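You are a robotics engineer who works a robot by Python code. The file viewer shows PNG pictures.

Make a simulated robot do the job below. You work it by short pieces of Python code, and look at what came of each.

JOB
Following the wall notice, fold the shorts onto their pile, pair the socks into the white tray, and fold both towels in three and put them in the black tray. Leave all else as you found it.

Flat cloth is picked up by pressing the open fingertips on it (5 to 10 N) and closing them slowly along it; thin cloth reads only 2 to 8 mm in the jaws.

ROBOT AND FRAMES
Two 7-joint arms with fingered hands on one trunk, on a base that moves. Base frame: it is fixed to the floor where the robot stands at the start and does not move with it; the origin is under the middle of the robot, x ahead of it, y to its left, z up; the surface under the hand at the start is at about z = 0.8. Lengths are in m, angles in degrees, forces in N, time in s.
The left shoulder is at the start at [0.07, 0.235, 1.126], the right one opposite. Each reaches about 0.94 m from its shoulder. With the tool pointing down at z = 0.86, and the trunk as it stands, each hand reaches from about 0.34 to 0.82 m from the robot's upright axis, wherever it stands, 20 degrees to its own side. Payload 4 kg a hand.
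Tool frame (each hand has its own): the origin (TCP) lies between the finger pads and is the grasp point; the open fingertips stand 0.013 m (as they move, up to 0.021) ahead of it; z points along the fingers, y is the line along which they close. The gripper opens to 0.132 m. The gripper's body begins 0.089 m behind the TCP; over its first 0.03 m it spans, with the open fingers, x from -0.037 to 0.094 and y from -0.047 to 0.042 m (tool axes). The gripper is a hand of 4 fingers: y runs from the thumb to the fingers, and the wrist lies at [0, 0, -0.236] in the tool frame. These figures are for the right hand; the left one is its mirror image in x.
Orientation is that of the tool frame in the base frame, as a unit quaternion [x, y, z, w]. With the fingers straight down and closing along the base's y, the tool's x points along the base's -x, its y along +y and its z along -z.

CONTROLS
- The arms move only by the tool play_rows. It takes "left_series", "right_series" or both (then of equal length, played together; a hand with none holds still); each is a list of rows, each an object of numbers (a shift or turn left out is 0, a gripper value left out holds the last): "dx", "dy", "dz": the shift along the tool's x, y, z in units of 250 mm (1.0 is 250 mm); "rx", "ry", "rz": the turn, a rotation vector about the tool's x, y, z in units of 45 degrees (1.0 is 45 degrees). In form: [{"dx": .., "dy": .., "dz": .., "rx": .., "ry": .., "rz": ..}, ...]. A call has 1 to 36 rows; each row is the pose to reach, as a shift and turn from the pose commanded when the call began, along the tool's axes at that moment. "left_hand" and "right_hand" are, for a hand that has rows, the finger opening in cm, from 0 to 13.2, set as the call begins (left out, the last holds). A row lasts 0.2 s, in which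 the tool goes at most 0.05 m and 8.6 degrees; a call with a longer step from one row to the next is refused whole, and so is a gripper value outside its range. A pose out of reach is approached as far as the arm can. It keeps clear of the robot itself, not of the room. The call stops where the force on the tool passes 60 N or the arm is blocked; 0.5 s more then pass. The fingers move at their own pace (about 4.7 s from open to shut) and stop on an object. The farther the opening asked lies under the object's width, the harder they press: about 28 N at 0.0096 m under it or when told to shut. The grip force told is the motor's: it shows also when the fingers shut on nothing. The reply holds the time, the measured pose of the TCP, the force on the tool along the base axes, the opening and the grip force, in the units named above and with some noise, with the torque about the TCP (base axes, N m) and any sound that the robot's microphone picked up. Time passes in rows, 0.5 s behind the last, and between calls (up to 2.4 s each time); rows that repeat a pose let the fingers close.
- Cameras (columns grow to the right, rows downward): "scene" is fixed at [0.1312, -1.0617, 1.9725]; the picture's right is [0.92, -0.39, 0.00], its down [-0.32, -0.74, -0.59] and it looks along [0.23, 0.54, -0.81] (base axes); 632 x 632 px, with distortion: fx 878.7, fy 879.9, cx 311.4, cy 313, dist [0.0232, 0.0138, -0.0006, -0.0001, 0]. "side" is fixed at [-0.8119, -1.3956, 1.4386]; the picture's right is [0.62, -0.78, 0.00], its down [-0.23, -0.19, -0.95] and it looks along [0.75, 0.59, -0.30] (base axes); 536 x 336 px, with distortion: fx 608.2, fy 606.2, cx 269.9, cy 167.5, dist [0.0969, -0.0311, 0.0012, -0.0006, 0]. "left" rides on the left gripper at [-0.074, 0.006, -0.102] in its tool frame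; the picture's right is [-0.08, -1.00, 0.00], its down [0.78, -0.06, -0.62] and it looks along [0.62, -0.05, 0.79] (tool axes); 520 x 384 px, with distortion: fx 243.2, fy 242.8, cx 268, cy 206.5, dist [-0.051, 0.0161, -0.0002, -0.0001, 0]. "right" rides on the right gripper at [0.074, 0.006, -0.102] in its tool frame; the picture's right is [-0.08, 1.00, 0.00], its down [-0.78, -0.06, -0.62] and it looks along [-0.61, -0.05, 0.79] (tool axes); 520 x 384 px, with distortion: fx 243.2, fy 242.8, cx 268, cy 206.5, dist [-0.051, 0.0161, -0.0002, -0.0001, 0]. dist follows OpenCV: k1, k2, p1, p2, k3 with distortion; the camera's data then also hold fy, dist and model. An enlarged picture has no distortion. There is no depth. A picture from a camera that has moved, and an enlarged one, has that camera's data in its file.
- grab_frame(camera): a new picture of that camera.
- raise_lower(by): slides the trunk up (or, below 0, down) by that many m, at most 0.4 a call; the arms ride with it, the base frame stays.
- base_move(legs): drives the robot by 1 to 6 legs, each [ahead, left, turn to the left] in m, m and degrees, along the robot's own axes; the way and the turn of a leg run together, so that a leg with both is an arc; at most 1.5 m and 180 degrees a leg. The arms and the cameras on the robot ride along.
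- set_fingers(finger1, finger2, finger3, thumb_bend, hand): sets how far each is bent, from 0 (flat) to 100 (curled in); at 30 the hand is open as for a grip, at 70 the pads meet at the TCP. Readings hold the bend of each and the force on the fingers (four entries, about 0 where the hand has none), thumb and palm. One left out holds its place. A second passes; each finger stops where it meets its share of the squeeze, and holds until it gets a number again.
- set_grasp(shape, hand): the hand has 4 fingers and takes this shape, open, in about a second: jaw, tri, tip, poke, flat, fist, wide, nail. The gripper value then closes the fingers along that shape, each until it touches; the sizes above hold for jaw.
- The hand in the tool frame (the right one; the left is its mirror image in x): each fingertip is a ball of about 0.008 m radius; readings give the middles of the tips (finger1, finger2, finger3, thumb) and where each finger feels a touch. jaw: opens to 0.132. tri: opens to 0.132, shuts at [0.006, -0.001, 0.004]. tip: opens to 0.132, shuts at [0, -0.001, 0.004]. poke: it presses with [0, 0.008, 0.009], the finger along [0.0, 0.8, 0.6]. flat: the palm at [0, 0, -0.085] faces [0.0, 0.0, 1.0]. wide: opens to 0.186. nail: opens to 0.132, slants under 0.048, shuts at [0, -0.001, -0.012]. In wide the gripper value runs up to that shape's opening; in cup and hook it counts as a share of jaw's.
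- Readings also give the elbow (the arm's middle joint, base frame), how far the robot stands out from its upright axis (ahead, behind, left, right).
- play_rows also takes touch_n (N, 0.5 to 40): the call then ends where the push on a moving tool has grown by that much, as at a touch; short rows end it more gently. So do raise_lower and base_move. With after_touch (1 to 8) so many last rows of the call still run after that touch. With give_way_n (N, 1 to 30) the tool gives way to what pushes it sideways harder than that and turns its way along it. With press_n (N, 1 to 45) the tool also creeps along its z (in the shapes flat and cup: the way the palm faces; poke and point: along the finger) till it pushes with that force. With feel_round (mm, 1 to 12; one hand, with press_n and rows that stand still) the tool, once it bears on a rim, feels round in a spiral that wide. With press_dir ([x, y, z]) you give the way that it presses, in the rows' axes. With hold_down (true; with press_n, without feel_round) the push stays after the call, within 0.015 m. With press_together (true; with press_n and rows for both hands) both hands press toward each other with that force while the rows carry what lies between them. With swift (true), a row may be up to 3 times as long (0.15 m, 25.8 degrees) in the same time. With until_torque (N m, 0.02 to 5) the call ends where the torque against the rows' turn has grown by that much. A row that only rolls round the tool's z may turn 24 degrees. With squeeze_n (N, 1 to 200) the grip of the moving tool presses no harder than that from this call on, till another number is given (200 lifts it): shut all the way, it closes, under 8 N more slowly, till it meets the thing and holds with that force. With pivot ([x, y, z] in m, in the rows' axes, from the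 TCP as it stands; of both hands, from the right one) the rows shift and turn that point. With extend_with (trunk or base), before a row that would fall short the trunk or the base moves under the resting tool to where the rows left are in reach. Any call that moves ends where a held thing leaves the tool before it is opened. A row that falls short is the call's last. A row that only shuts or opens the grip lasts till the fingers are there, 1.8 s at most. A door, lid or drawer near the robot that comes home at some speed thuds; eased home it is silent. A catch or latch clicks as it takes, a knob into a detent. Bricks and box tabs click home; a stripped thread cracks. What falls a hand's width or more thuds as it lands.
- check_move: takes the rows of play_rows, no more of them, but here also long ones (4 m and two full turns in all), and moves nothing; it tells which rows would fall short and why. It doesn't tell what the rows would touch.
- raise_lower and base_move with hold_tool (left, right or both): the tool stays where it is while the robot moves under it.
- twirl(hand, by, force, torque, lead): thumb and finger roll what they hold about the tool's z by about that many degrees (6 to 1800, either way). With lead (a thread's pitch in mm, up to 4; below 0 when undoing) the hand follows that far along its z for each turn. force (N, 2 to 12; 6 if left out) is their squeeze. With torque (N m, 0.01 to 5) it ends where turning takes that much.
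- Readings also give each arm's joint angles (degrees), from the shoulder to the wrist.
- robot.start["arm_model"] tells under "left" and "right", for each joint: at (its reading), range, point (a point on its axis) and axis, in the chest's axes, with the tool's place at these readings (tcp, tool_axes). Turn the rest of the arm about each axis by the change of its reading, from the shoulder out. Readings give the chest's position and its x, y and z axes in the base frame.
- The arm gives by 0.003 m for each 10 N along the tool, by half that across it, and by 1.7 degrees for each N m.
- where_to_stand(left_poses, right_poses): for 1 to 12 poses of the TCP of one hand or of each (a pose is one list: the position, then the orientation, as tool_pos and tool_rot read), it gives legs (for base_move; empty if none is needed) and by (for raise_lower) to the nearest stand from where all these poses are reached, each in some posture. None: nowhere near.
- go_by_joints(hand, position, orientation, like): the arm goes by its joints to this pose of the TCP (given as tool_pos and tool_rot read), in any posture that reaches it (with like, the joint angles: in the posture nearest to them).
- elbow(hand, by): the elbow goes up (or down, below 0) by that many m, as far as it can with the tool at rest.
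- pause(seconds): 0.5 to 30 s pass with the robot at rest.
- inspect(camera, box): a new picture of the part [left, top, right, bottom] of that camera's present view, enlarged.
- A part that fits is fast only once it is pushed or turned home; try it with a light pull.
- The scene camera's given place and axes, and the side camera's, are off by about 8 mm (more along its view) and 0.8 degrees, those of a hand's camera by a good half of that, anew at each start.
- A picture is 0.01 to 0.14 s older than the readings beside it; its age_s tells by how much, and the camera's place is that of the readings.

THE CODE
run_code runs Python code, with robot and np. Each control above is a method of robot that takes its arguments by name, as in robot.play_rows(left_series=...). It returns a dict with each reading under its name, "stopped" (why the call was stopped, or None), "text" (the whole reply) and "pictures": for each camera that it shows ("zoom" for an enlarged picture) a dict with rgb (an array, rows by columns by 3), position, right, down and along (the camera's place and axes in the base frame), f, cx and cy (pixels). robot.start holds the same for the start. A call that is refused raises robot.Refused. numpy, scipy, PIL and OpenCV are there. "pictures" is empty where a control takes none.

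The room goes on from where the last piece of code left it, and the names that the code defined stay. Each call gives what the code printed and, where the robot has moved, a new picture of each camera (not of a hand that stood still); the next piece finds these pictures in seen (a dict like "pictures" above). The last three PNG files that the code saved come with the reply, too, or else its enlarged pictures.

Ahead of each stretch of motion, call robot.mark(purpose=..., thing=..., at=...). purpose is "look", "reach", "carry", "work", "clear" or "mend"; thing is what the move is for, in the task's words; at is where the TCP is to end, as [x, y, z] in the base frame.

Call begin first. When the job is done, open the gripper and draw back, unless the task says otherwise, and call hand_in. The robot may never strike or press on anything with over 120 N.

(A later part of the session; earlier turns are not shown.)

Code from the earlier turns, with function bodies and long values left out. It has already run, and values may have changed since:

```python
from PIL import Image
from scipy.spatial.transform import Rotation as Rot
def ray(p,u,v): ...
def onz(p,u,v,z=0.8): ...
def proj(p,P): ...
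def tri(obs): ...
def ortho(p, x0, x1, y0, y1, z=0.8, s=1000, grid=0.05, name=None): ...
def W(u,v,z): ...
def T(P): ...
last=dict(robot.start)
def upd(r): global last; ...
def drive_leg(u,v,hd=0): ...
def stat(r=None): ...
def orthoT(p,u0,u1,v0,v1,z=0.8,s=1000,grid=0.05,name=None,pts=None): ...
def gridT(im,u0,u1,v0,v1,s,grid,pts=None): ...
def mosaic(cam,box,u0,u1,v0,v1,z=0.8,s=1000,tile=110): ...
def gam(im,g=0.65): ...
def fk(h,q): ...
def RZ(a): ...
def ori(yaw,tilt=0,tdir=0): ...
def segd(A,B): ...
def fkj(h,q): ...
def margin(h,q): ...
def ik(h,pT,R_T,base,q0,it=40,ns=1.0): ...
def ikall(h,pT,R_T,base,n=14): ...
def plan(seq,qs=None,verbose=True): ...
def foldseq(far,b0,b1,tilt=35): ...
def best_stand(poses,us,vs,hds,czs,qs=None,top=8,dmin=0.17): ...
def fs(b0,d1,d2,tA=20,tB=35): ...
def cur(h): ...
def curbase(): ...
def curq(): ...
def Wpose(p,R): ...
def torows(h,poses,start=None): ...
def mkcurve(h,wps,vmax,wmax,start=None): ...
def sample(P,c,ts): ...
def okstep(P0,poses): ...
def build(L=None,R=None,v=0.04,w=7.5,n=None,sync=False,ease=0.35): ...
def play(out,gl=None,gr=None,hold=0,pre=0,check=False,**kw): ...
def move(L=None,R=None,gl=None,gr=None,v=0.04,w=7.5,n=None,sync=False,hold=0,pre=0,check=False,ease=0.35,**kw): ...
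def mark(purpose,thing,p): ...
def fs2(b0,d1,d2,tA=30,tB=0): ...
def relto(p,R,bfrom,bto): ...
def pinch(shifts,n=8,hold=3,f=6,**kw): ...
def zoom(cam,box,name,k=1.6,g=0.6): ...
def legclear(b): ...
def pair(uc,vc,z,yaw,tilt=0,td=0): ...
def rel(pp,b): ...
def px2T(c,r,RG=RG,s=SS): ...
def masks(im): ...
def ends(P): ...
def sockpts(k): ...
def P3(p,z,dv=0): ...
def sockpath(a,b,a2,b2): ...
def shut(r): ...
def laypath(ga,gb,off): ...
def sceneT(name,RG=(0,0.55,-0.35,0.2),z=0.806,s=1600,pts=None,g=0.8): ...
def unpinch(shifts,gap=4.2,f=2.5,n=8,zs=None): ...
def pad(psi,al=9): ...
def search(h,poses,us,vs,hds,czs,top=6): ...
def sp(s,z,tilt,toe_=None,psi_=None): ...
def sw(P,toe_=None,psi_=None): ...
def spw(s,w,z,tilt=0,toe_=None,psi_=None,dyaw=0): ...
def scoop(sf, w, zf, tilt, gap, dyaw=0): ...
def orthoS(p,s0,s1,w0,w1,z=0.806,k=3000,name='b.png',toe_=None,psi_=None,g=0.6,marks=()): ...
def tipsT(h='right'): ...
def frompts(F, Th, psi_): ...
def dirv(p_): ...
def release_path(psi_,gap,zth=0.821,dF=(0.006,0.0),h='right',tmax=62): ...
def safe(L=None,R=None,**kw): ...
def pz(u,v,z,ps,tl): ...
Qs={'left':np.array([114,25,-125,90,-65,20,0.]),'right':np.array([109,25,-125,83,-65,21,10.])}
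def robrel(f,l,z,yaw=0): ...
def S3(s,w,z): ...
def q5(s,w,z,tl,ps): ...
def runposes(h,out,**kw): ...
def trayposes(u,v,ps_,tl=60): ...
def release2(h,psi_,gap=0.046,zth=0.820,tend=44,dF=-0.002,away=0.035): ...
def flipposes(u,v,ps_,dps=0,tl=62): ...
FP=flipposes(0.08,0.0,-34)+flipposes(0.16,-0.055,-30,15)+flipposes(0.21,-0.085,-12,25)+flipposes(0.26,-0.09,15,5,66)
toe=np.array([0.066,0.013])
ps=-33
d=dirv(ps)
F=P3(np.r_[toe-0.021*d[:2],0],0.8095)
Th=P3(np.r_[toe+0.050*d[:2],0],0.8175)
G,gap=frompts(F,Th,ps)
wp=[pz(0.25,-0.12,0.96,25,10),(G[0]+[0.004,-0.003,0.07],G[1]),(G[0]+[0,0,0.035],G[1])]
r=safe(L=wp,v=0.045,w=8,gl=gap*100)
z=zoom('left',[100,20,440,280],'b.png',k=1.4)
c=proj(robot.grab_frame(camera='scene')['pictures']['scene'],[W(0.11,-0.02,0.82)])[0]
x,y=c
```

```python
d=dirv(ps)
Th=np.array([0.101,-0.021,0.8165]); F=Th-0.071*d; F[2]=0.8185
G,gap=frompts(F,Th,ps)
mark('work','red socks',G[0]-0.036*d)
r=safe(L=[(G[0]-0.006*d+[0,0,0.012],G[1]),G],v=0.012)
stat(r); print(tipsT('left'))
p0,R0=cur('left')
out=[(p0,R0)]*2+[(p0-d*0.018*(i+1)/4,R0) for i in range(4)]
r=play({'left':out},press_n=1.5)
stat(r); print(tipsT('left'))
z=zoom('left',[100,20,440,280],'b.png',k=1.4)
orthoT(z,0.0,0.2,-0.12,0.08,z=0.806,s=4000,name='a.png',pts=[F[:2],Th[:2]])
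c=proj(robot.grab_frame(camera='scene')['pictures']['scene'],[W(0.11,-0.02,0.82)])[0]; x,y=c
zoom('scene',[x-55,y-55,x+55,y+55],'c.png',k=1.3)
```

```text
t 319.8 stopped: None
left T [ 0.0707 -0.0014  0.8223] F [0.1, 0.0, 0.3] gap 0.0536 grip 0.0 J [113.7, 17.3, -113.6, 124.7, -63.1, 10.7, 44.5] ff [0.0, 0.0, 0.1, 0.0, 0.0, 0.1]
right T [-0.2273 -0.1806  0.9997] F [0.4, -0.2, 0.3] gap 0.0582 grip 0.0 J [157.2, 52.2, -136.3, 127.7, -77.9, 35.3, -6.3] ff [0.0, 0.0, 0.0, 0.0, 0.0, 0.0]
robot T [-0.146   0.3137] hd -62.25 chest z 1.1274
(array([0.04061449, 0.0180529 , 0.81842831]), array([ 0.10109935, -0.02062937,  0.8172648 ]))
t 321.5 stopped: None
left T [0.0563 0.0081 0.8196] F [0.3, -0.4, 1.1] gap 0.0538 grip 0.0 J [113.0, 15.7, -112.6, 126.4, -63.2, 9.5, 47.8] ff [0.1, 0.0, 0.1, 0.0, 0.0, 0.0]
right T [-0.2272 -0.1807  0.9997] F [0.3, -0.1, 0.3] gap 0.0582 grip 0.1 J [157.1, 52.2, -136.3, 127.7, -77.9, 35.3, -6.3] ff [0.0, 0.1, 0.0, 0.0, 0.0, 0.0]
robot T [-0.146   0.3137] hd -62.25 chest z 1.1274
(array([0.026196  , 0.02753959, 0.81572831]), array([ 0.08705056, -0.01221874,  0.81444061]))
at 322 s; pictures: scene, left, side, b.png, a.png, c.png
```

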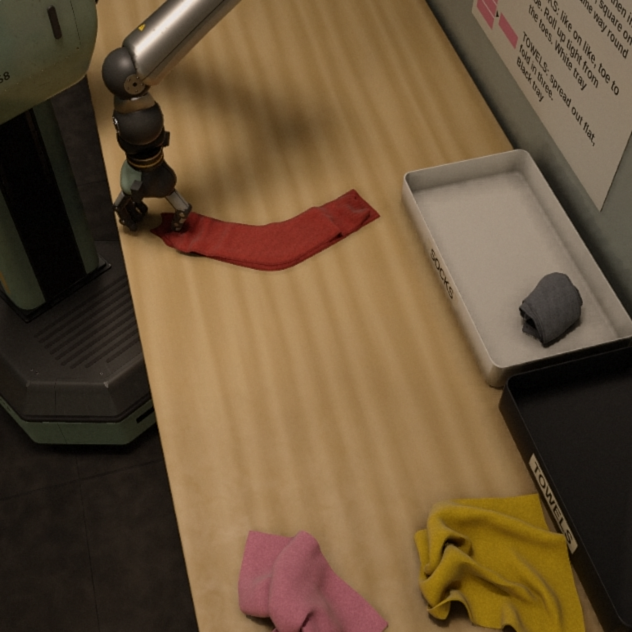

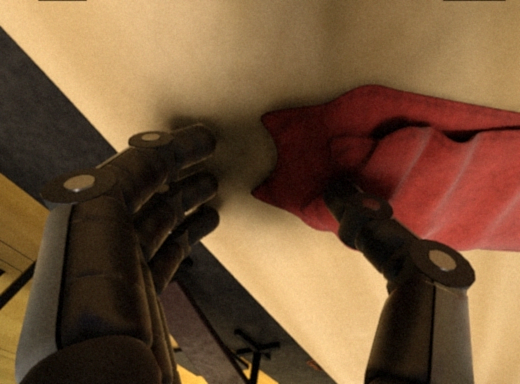

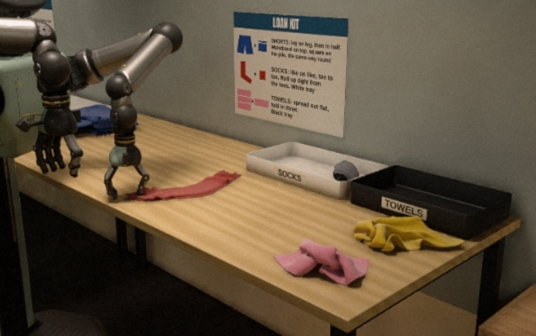

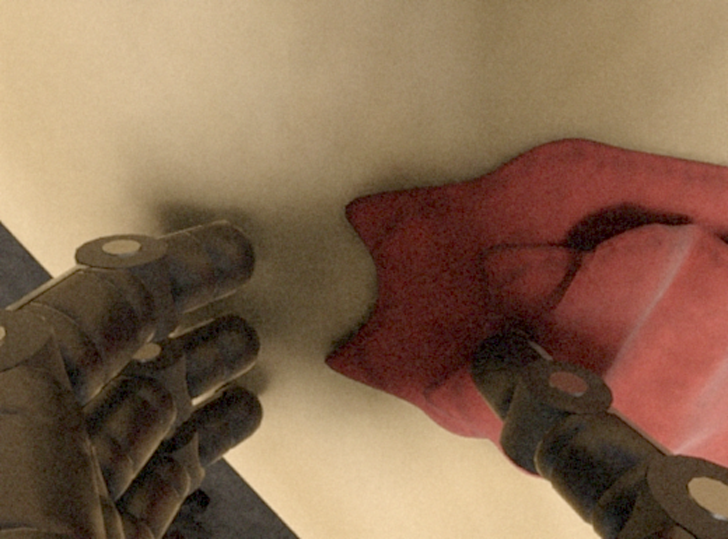

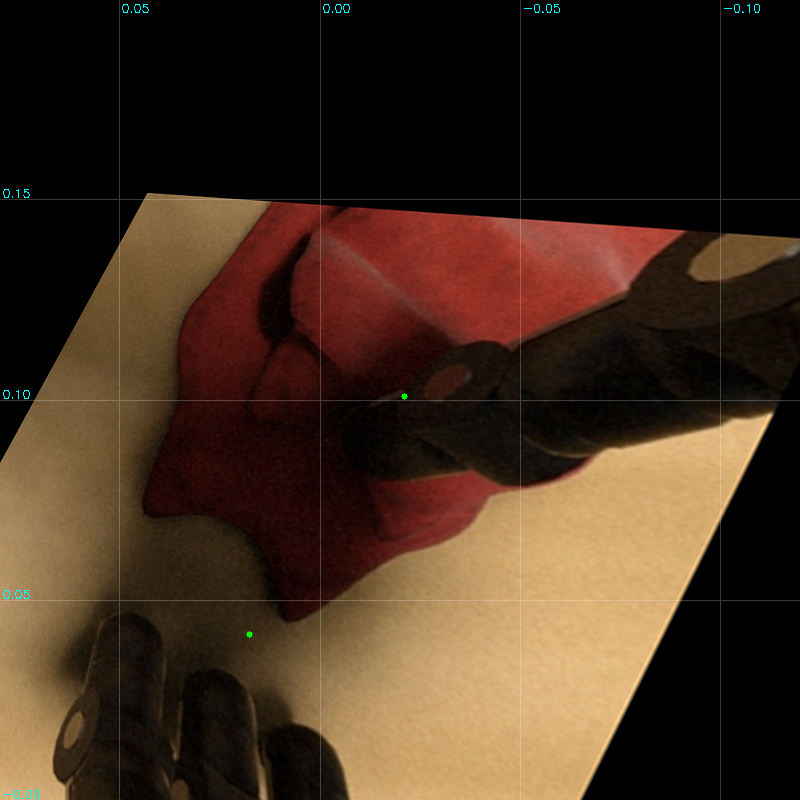

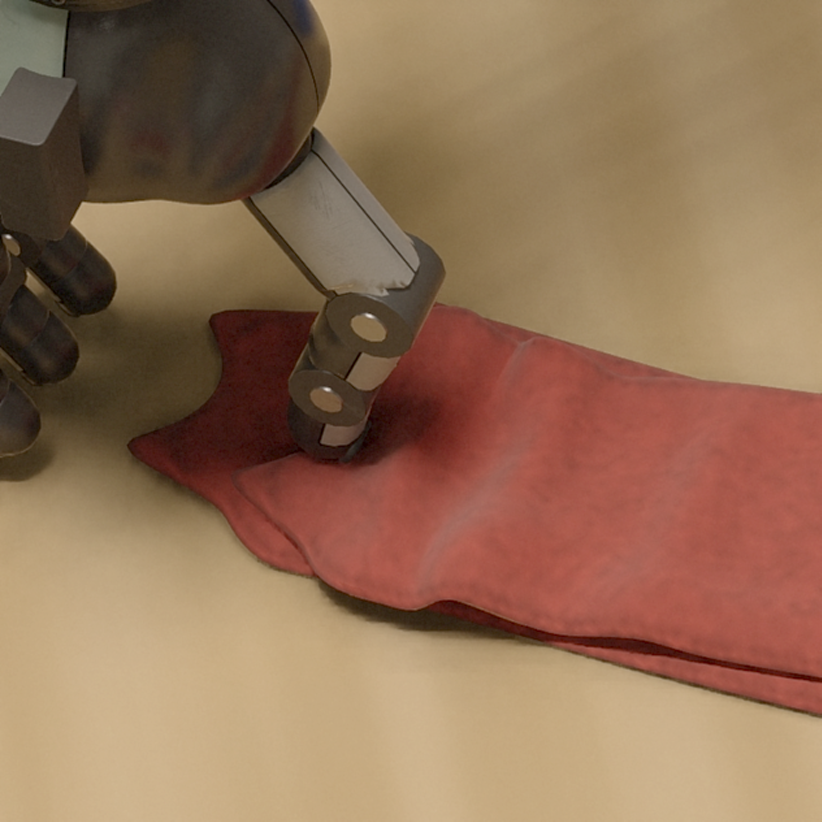

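```python
p0,R0=cur('left')
sh=np.array([-0.015,0.017,0])
out=[(p0+sh*(i+1)/5,R0) for i in range(5)]
r=play({'left':out},press_n=1.2)
stat(r); print(tipsT('left'))
z=zoom('left',[100,20,500,320],'b.png',k=1.4)
orthoT(z,0.0,0.2,-0.12,0.08,z=0.806,s=4000,name='a.png')
c=proj(robot.grab_frame(camera='scene')['pictures']['scene'],[W(0.11,-0.02,0.82)])[0]; x,y=c
zoom('scene',[x-55,y-55,x+55,y+55],'c.png',k=1.3)
```

```text
t 323.0 stopped: None
left T [0.0408 0.025  0.8196] F [-0.1, 0.0, 0.6] gap 0.0544 grip 0.1 J [112.6, 14.4, -111.1, 129.5, -63.4, 8.4, 52.3] ff [0.1, 0.0, 0.0, 0.0, 0.0, 0.1]
right T [-0.2273 -0.1807  0.9996] F [0.4, -0.1, 0.3] gap 0.0582 grip 0.1 J [157.1, 52.2, -136.3, 127.7, -77.9, 35.3, -6.3] ff [0.1, 0.0, 0.0, 0.1, 0.1, 0.0]
robot T [-0.146   0.3137] hd -62.25 chest z 1.1274
(array([0.01075517, 0.04445517, 0.81575913]), array([0.07160844, 0.00469692, 0.81440942]))
at 323 s; pictures: scene, left, side, b.png, a.png, c.png
```

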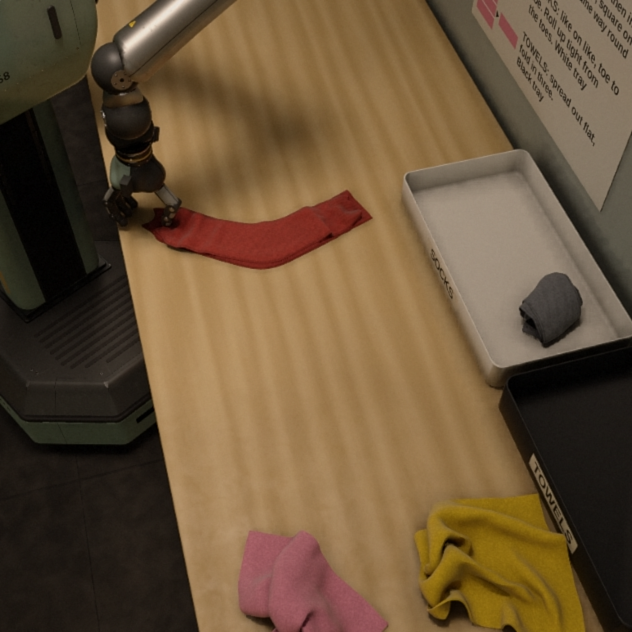

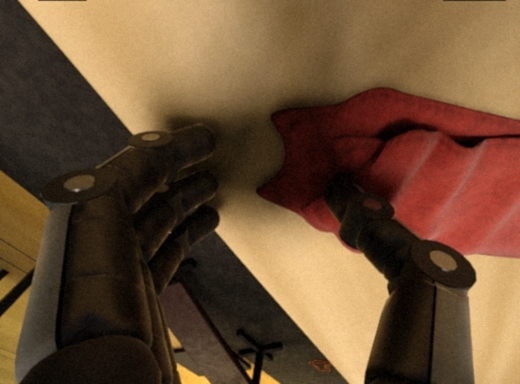

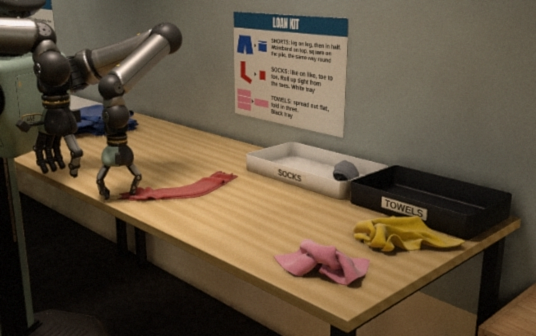

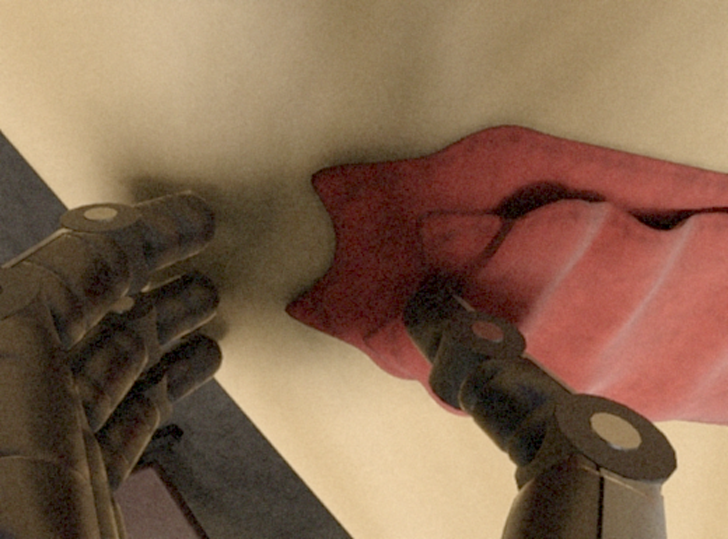

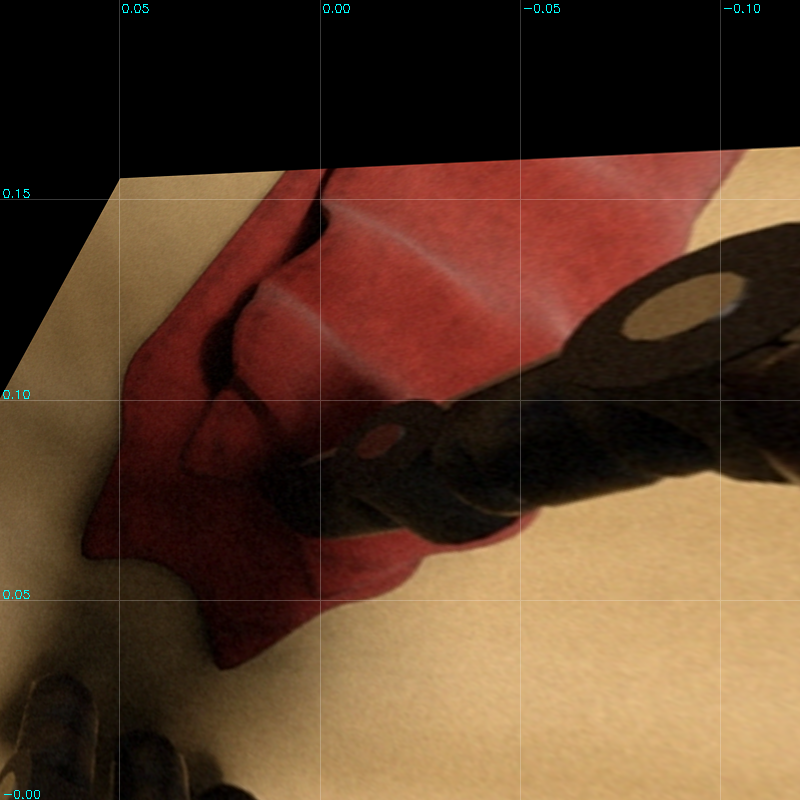

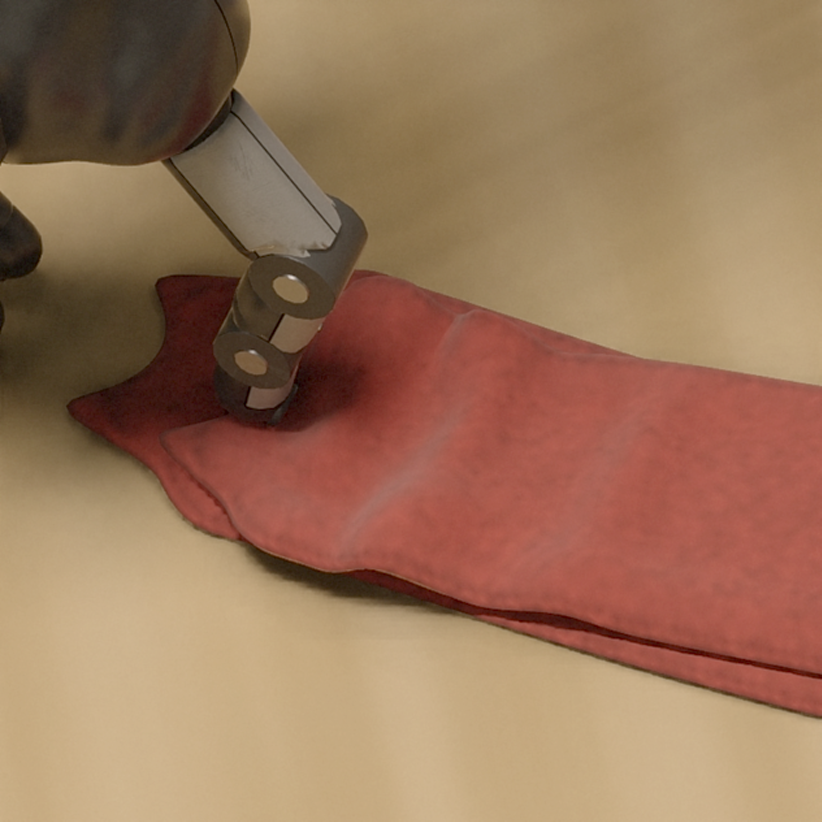

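```python
toe=np.array([0.053,0.033]); ps=-35; d=dirv(ps)
F=P3(np.r_[toe-0.021*d[:2]+[0,-0.003],0],0.8105); Th=P3(np.r_[toe+0.057*d[:2]+[0,-0.003],0],0.8165)
G,gap=frompts(F,Th,ps); print(G[0],gap)
p0,R0=cur('left')
mark('reach','red socks',G[0])
r=safe(L=[(p0+[0.002,-0.001,0.016],R0),(G[0]+[0.002,-0.001,0.02],G[1]),G],v=0.014,gl=gap*100)
stat(r); print(tipsT('left'))
p0,R0=cur('left')
r=play({'left':[(p0,R0)]*2},press_n=5)
r=pinch({'left':0.021*d},n=11,hold=4,f=5,squeeze_n=8)
stat(r); print(shut(r),tipsT('left'))
z=zoom('left',[100,20,440,280],'b.png',k=1.4)
c=proj(robot.grab_frame(camera='scene')['pictures']['scene'],[W(0.11,-0.02,0.82)])[0]; x,y=c
zoom('scene',[x-55,y-55,x+55,y+55],'c.png',k=1.3)
c=proj(robot.grab_frame(camera='side')['pictures']['side'],[W(0.10,-0.0,0.82)])[0]; x,y=c
zoom('side',[x-45,y-28,x+45,y+28],'a.png',k=1.6)
```

```text
[0.06743061 0.01989558 0.81848527] 0.06123042886243178
t 324.5 stopped: None
left T [0.0674 0.0202 0.8188] F [0.1, 0.1, 2.6] gap 0.0604 grip 0.0 J [114.0, 14.0, -112.5, 131.1, -66.3, 4.6, 51.4] ff [0.0, 0.0, 0.1, 0.0, 0.1, 0.0]
right T [-0.2272 -0.181   0.9996] F [0.4, -0.2, 0.4] gap 0.0582 grip 0.1 J [157.1, 52.2, -136.3, 127.7, -77.9, 35.3, -6.3] ff [0.0, 0.0, 0.0, 0.0, 0.0, 0.1]
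robot T [-0.146   0.3137] hd -62.25 chest z 1.1275
(array([0.03633497, 0.04228036, 0.81128525]), array([ 0.1010461 , -0.00238226,  0.81787165]))
t 328.8 stopped: None
left T [0.0848 0.0076 0.8176] F [0.3, -0.3, 3.9] gap 0.0 grip 7.6 J [113.9, 16.1, -113.8, 128.8, -66.4, 4.7, 47.0] ff [0.0, 0.0, 0.0, 0.1, 0.0, 0.0]
right T [-0.2272 -0.1806  0.9997] F [0.4, -0.1, 0.3] gap 0.0582 grip 0.0 J [157.1, 52.2, -136.3, 127.7, -77.9, 35.3, -6.3] ff [0.0, 0.0, 0.1, 0.0, 0.0, 0.0]
robot T [-0.146   0.3137] hd -62.25 chest z 1.1274
{'left': 0.0201, 'right': 0.0773} (array([0.07915335, 0.01226345, 0.80969909]), array([9.48588309e-02, 7.21610554e-04, 8.14458676e-01]))
at 329 s; pictures: scene, left, side, b.png, c.png, a.png
```

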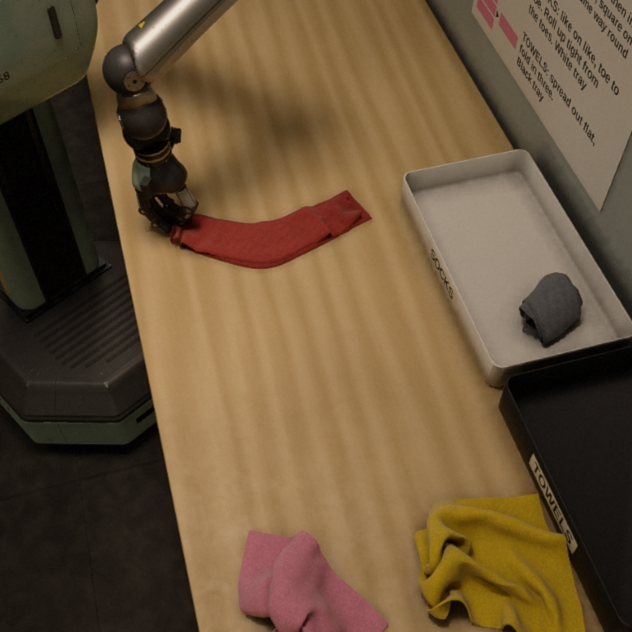

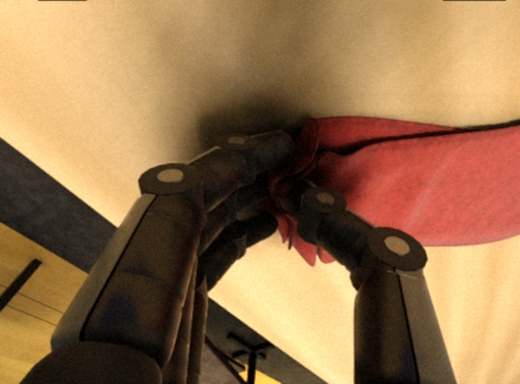

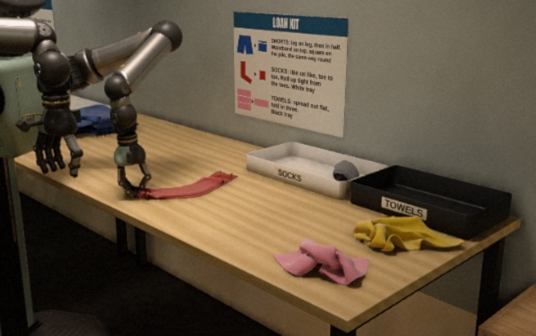

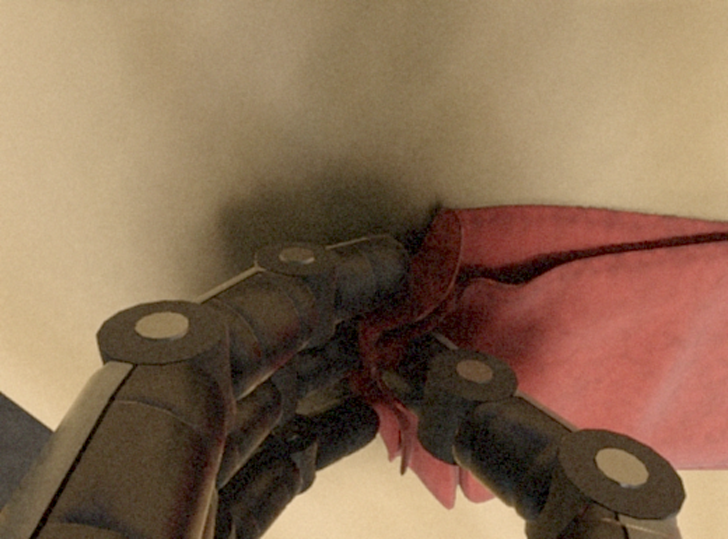

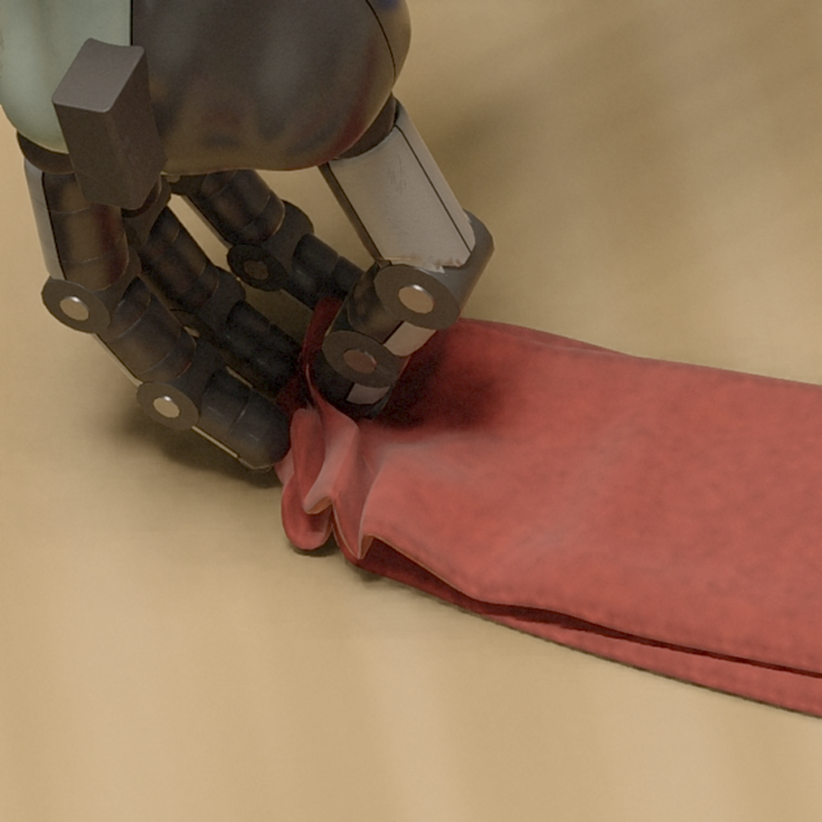

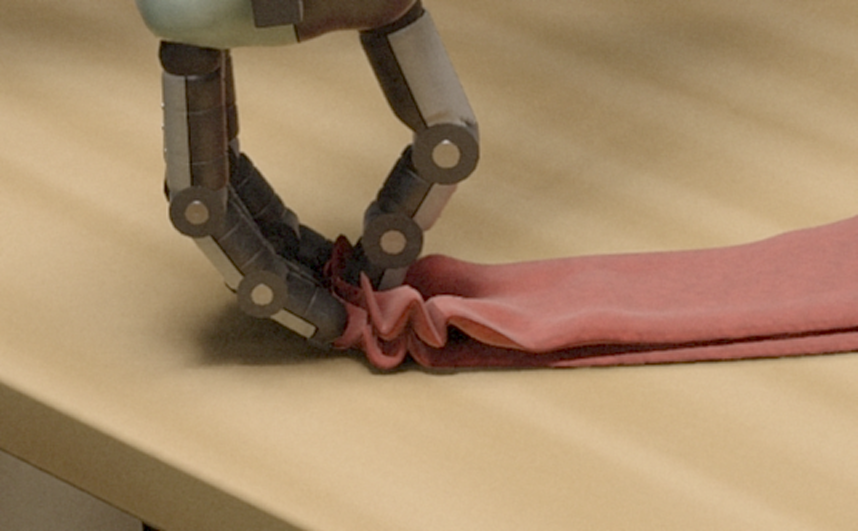

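```python
p0,R0=cur('left'); b=p0[:2]; d=dirv(-34)[:2]
wp=[pz(*(b+0.003*d),0.845,-35,-2),pz(*(b+0.030*d),0.868,-35,16),pz(*(b+0.070*d),0.858,-34,40),pz(*(b+0.096*d),0.836,-34,56)]
mark('work','red socks',wp[-1][0])
r=safe(L=wp,v=0.022,w=6.5)
stat(r); print(shut(r),tipsT('left'))
def views(u,v,z=0.82,side=True):
    zoom('left',[100,20,440,280],'b.png',k=1.4)
    c=proj(robot.grab_frame(camera='scene')['pictures']['scene'],[W(u,v,z)])[0]; x,y=c
    zoom('scene',[x-55,y-55,x+55,y+55],'c.png',k=1.3)
    if side:
        c=proj(robot.grab_frame(camera='side')['pictures']['side'],[W(u-0.015,v,z)])[0]; x,y=c
        zoom('side',[x-45,y-28,x+45,y+28],'a.png',k=1.6)
views(0.15,-0.04)
```

```text
t 331.5 stopped: None
left T [ 0.1648 -0.0463  0.8352] F [0.4, -0.6, -0.5] gap 0.0 grip 7.9 J [103.3, 13.6, -139.2, 69.0, -63.1, 83.1, -14.8] ff [0.0, 0.0, 0.0, 0.0, 0.0, 0.1]
right T [-0.227  -0.1807  0.9997] F [0.7, -0.1, 0.6] gap 0.0582 grip 0.0 J [157.3, 52.3, -136.3, 127.9, -78.0, 35.3, -6.3] ff [0.1, 0.0, 0.0, 0.1, 0.0, 0.1]
robot T [-0.146   0.3137] hd -62.25 chest z 1.1275
{'left': 0.0212, 'right': 0.0773} (array([ 0.15456398, -0.03870823,  0.83878395]), array([ 0.16721949, -0.04839916,  0.82478488]))
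at 332 s; pictures: scene, left, side, b.png, c.png, a.png
```

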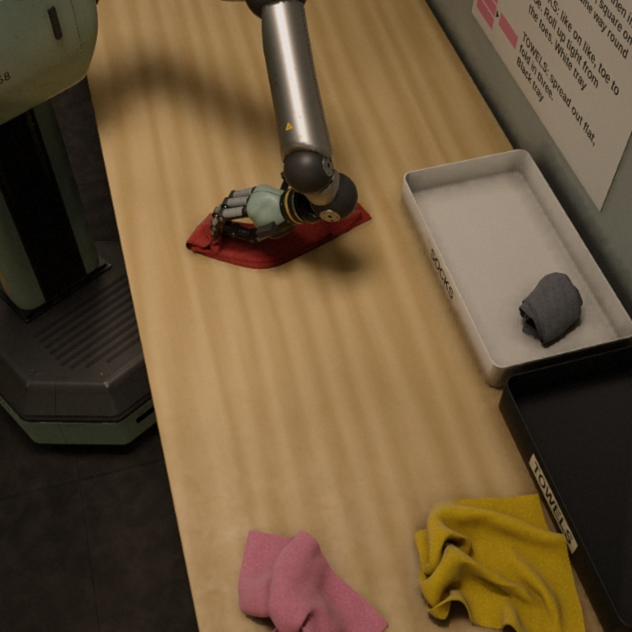

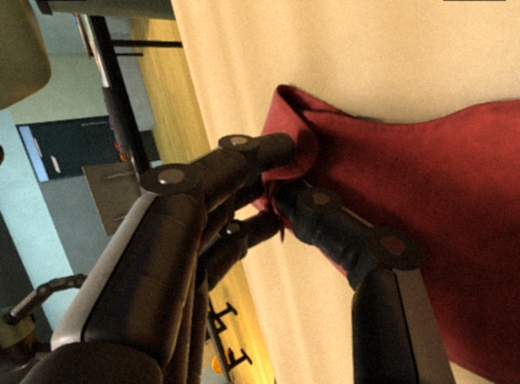

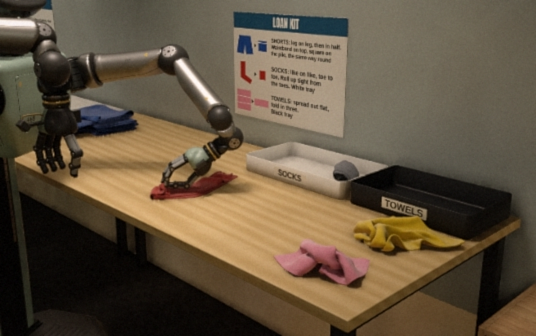

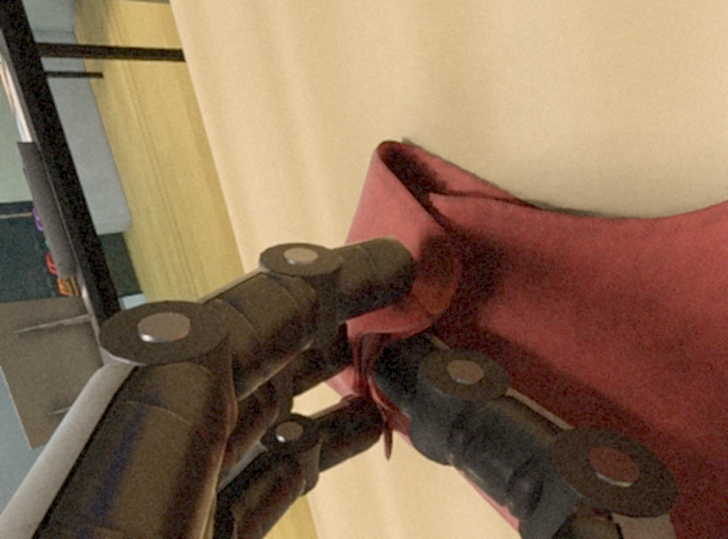

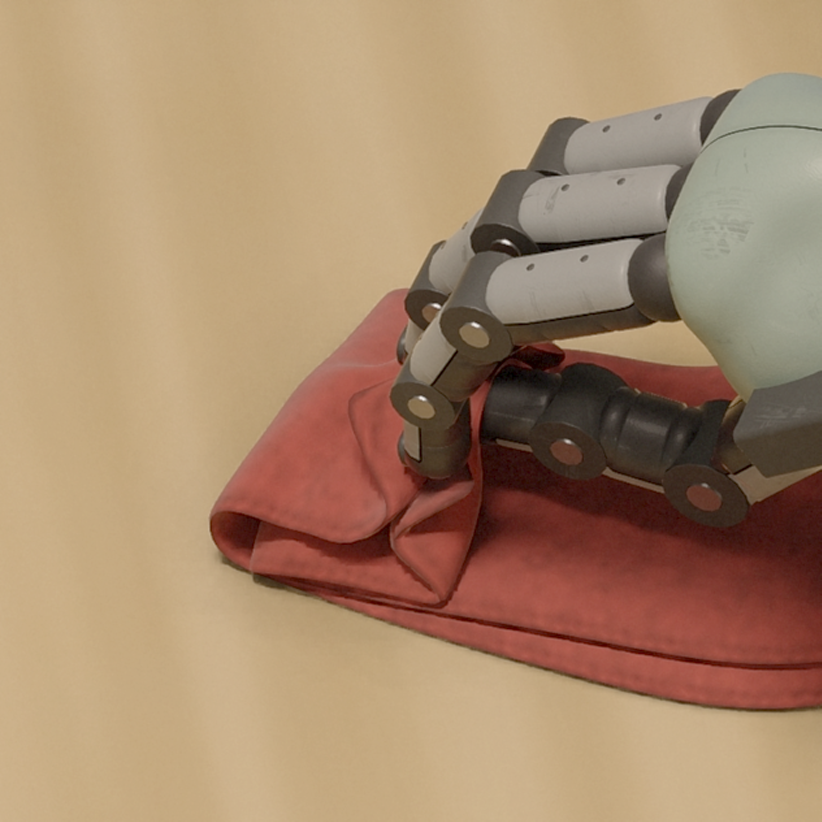

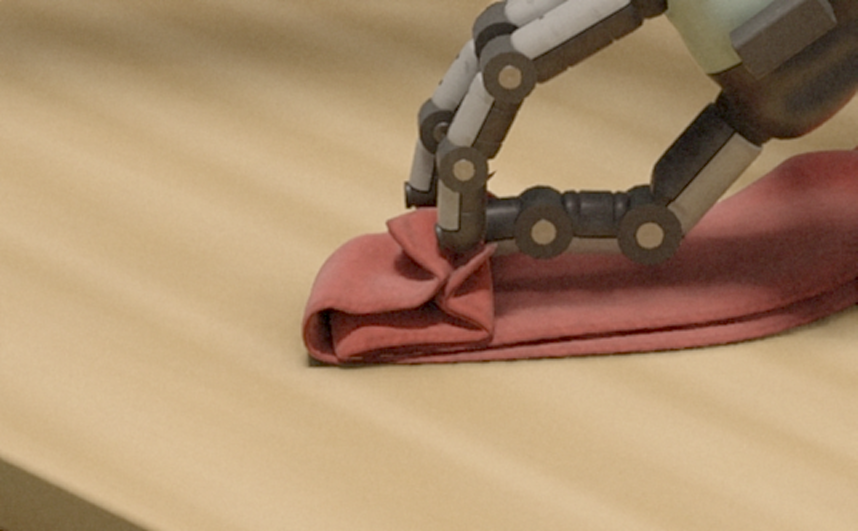

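```python
p0,R0=cur('left'); d=dirv(-33)
wp=[pz(*(p0+0.015*d)[:2],0.838,-33,55),pz(*(p0+0.030*d)[:2],0.834,-33,54)]
mark('work','red socks',wp[-1][0]+0.03*d)
r=safe(L=wp,v=0.015,w=6)
out=release_path(-33,0.046,zth=0.824,dF=(0.010,-0.008),h='left',tmax=50)
r=runposes('left',out,gl=4.6)
stat(r); print(shut(r),tipsT('left'))
views(0.18,-0.05)
```

```text
t 336.2 stopped: None
left T [ 0.2129 -0.077   0.8315] F [0.0, -0.1, 0.3] gap 0.0468 grip 0.2 J [114.4, 27.2, -121.5, 103.6, -64.4, 19.6, 14.0] ff [0.0, 0.0, 0.0, 0.0, 0.0, 0.0]
right T [-0.2267 -0.1804  0.9998] F [0.1, -0.1, 0.3] gap 0.0582 grip 0.1 J [157.2, 52.2, -136.3, 127.8, -77.9, 35.3, -6.3] ff [0.0, 0.1, 0.1, 0.0, 0.1, 0.0]
robot T [-0.146   0.3137] hd -62.25 chest z 1.1275
{'left': 0.0642, 'right': 0.0773} (array([ 0.18633652, -0.06060034,  0.82846686]), array([ 0.2408456 , -0.09450718,  0.82631833]))
at 336 s; pictures: scene, left, side, b.png, c.png, a.png
```

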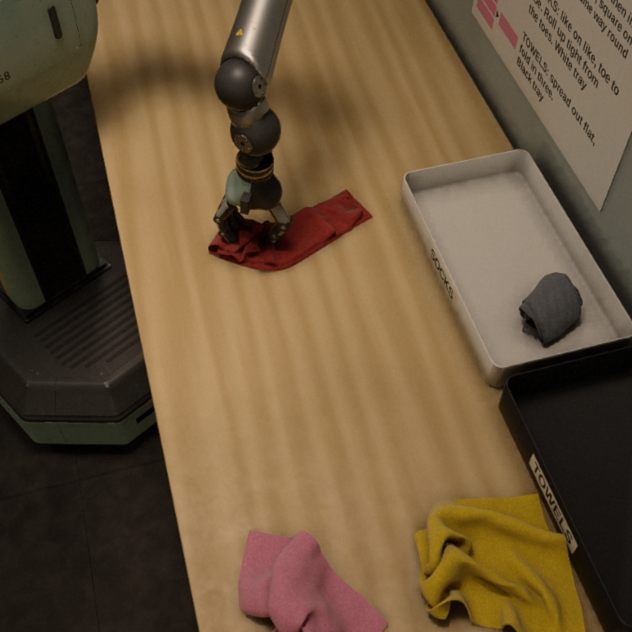

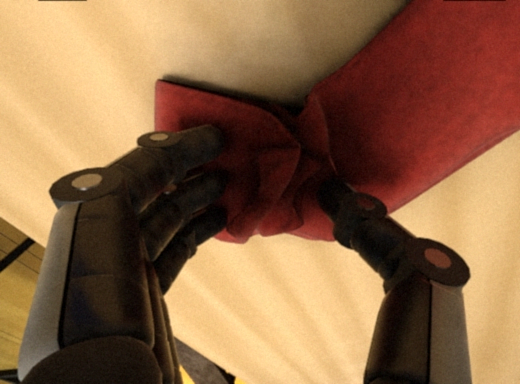

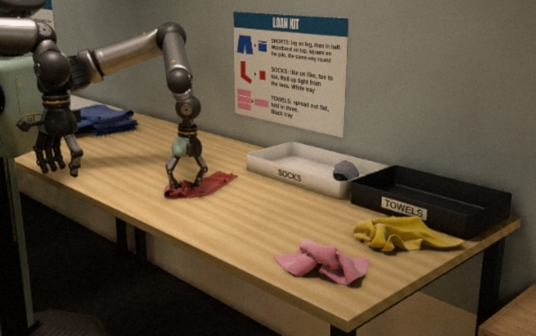

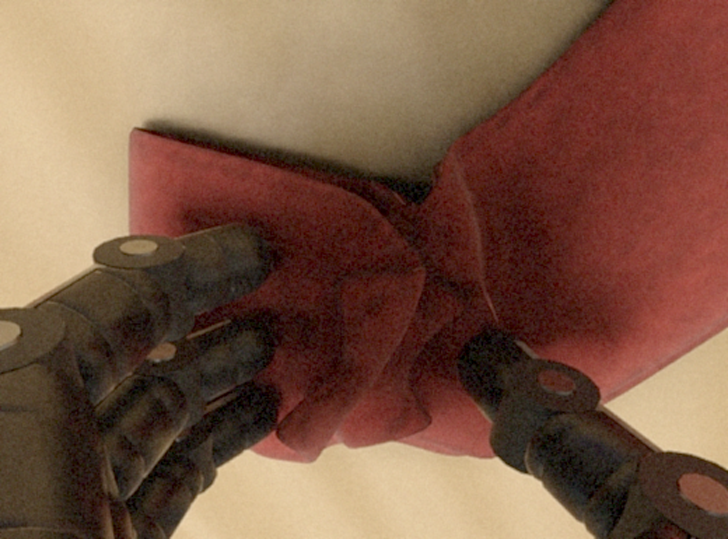

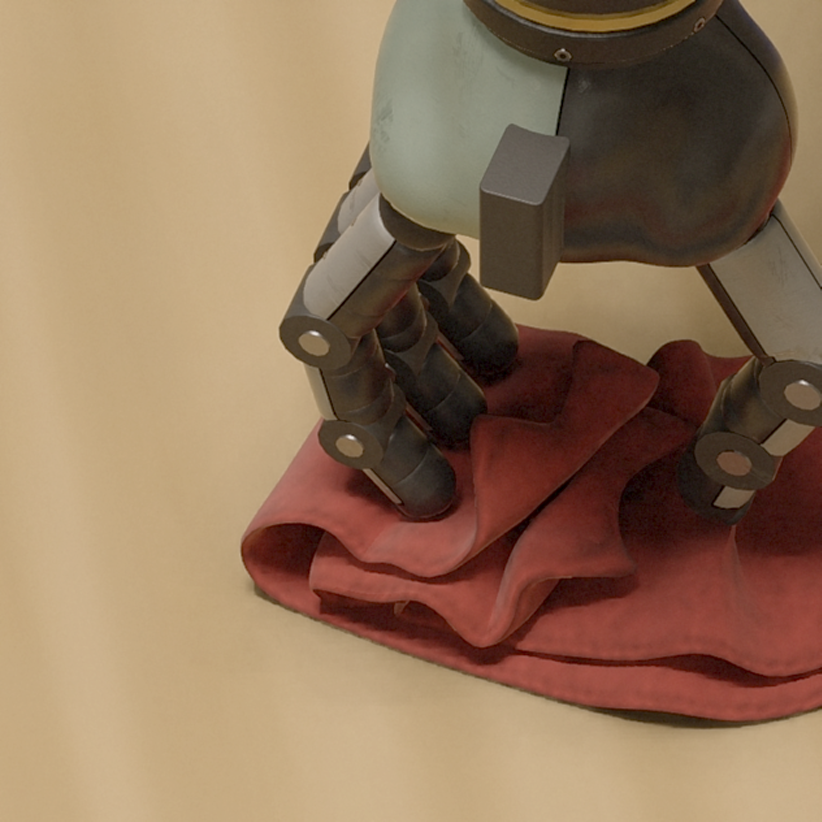

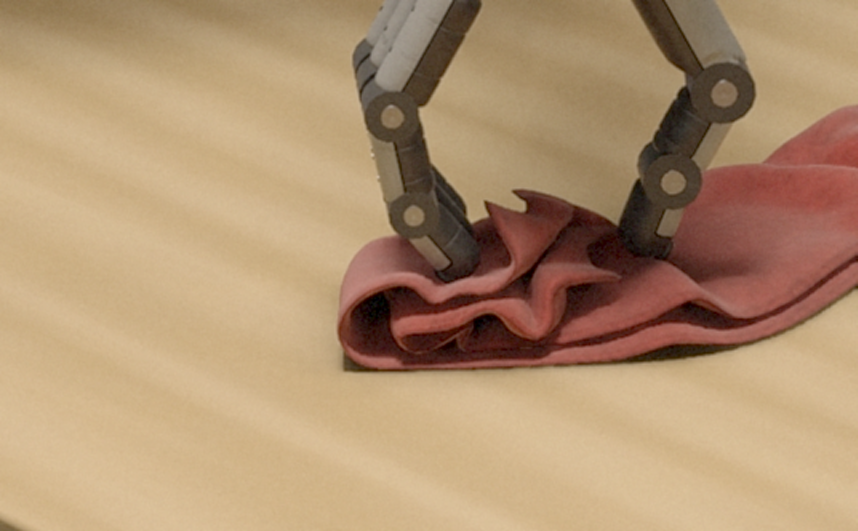

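```python
def meas(RG,name='a.png',z=0.815):
    Fc,Tc=tipsT('left')
    s=int(760/(RG[1]-RG[0]))
    a=sceneT('t.png',RG=RG,z=z,s=s)
    p=robot.grab_frame(camera='left')['pictures']['left']
    b=gam(orthoT(p,*RG,z,s),0.6)
    pts=[Fc[:2],Tc[:2]]
    Image.fromarray(np.hstack([gridT(gam(a,0.75),*RG,s,0.05,pts),gridT(b,*RG,s,0.05,pts)])).save(name)
meas((0.1,0.46,-0.2,0.06))
```

```text
at 336 s; pictures: t.png, a.png
```

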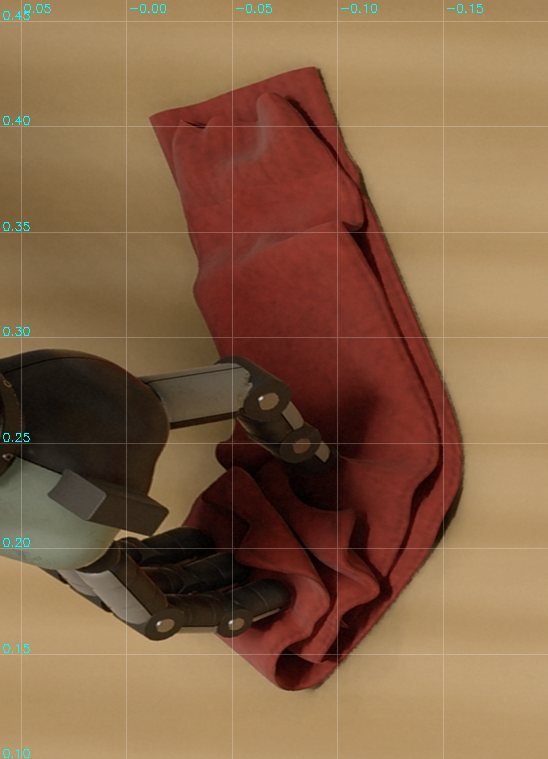

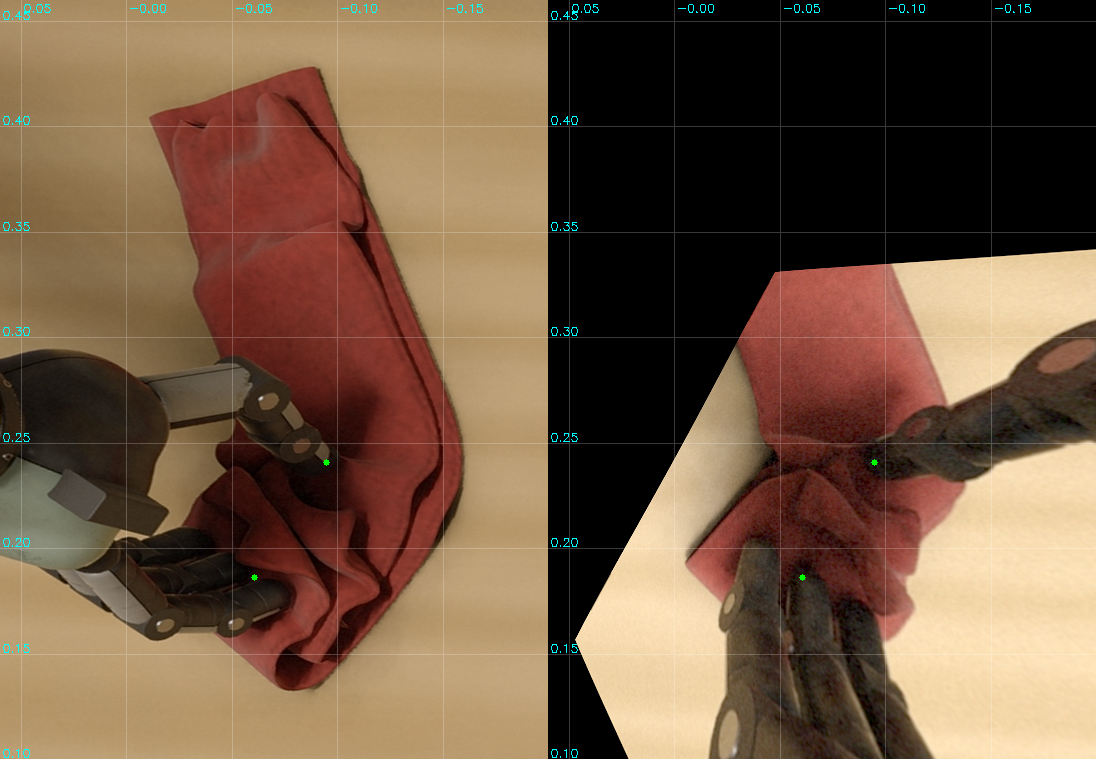

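```python
def grab(back,ps,ahead=0.058,zth=0.83,shift=0.012,dz=-0.004,hop=0.018,n=9,sq=7.5):
    d=dirv(ps)
    F=P3(np.r_[np.array(back)-0.013*d[:2],0],0.8115); Th=F+ahead*d; Th[2]=zth
    G,gap=frompts(F,Th,ps)
    p0,R0=cur('left')
    Rm=Rot.from_matrix(R0)*Rot.from_rotvec((Rot.from_matrix(R0).inv()*Rot.from_matrix(G[1])).as_rotvec()*0.3)
    Rn=Rot.from_matrix(R0)*Rot.from_rotvec((Rot.from_matrix(R0).inv()*Rot.from_matrix(G[1])).as_rotvec()*0.75)
    wp=[(p0+[0,0,hop],Rm.as_matrix()),(G[0]+0.008*d+[0,0,0.020+hop],Rn.as_matrix()),(G[0]-0.004*d+[0,0,0.017],G[1]),G]
    mark('reach','red socks',G[0])
    r=safe(L=wp,v=0.022,gl=gap*100)
    if r is None: return
    print('at',np.round(tipsT('left'),4).tolist(),r['left_force'])
    zoom('left',[100,20,440,280],'pre.png',k=1.4)
    p0,R0=cur('left'); sh=shift*d+[0,0,dz]
    mark('work','red socks',p0+sh)
    out=[(p0+sh*min(1,(i+1)/n),R0) for i in range(n+5)]
    r=play({'left':out},gl=0,squeeze_n=sq)
    stat(r); print(shut(r),tipsT('left'))
    return r
r=grab((0.163,-0.043),-37,ahead=0.057,zth=0.828,shift=0.011,dz=-0.003)
views(0.19,-0.06)
```

```text
at [[0.1542, -0.0354, 0.8112], [0.199, -0.0689, 0.8289]] [-0.3, -0.2, 1.0]
t 341.5 stopped: None
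left T [ 0.1836 -0.0587  0.8217] F [-0.1, -0.1, 1.5] gap 0.0 grip 7.6 J [116.4, 19.4, -121.5, 120.4, -67.9, -2.6, 31.8] ff [0.0, 0.1, 0.0, 0.0, 0.1, 0.0]
right T [-0.2271 -0.1806  0.9997] F [0.3, 0.0, 0.1] gap 0.0582 grip 0.0 J [157.1, 52.2, -136.3, 127.7, -77.9, 35.2, -6.3] ff [0.0, 0.0, 0.0, 0.1, 0.0, 0.1]
robot T [-0.146   0.3137] hd -62.25 chest z 1.1276
{'left': 0.0239, 'right': 0.0773} (array([ 0.17950147, -0.05523854,  0.8126835 ]), array([ 0.19693569, -0.06857539,  0.82211092]))
at 342 s; pictures: scene, left, side, b.png, c.png, a.png
```

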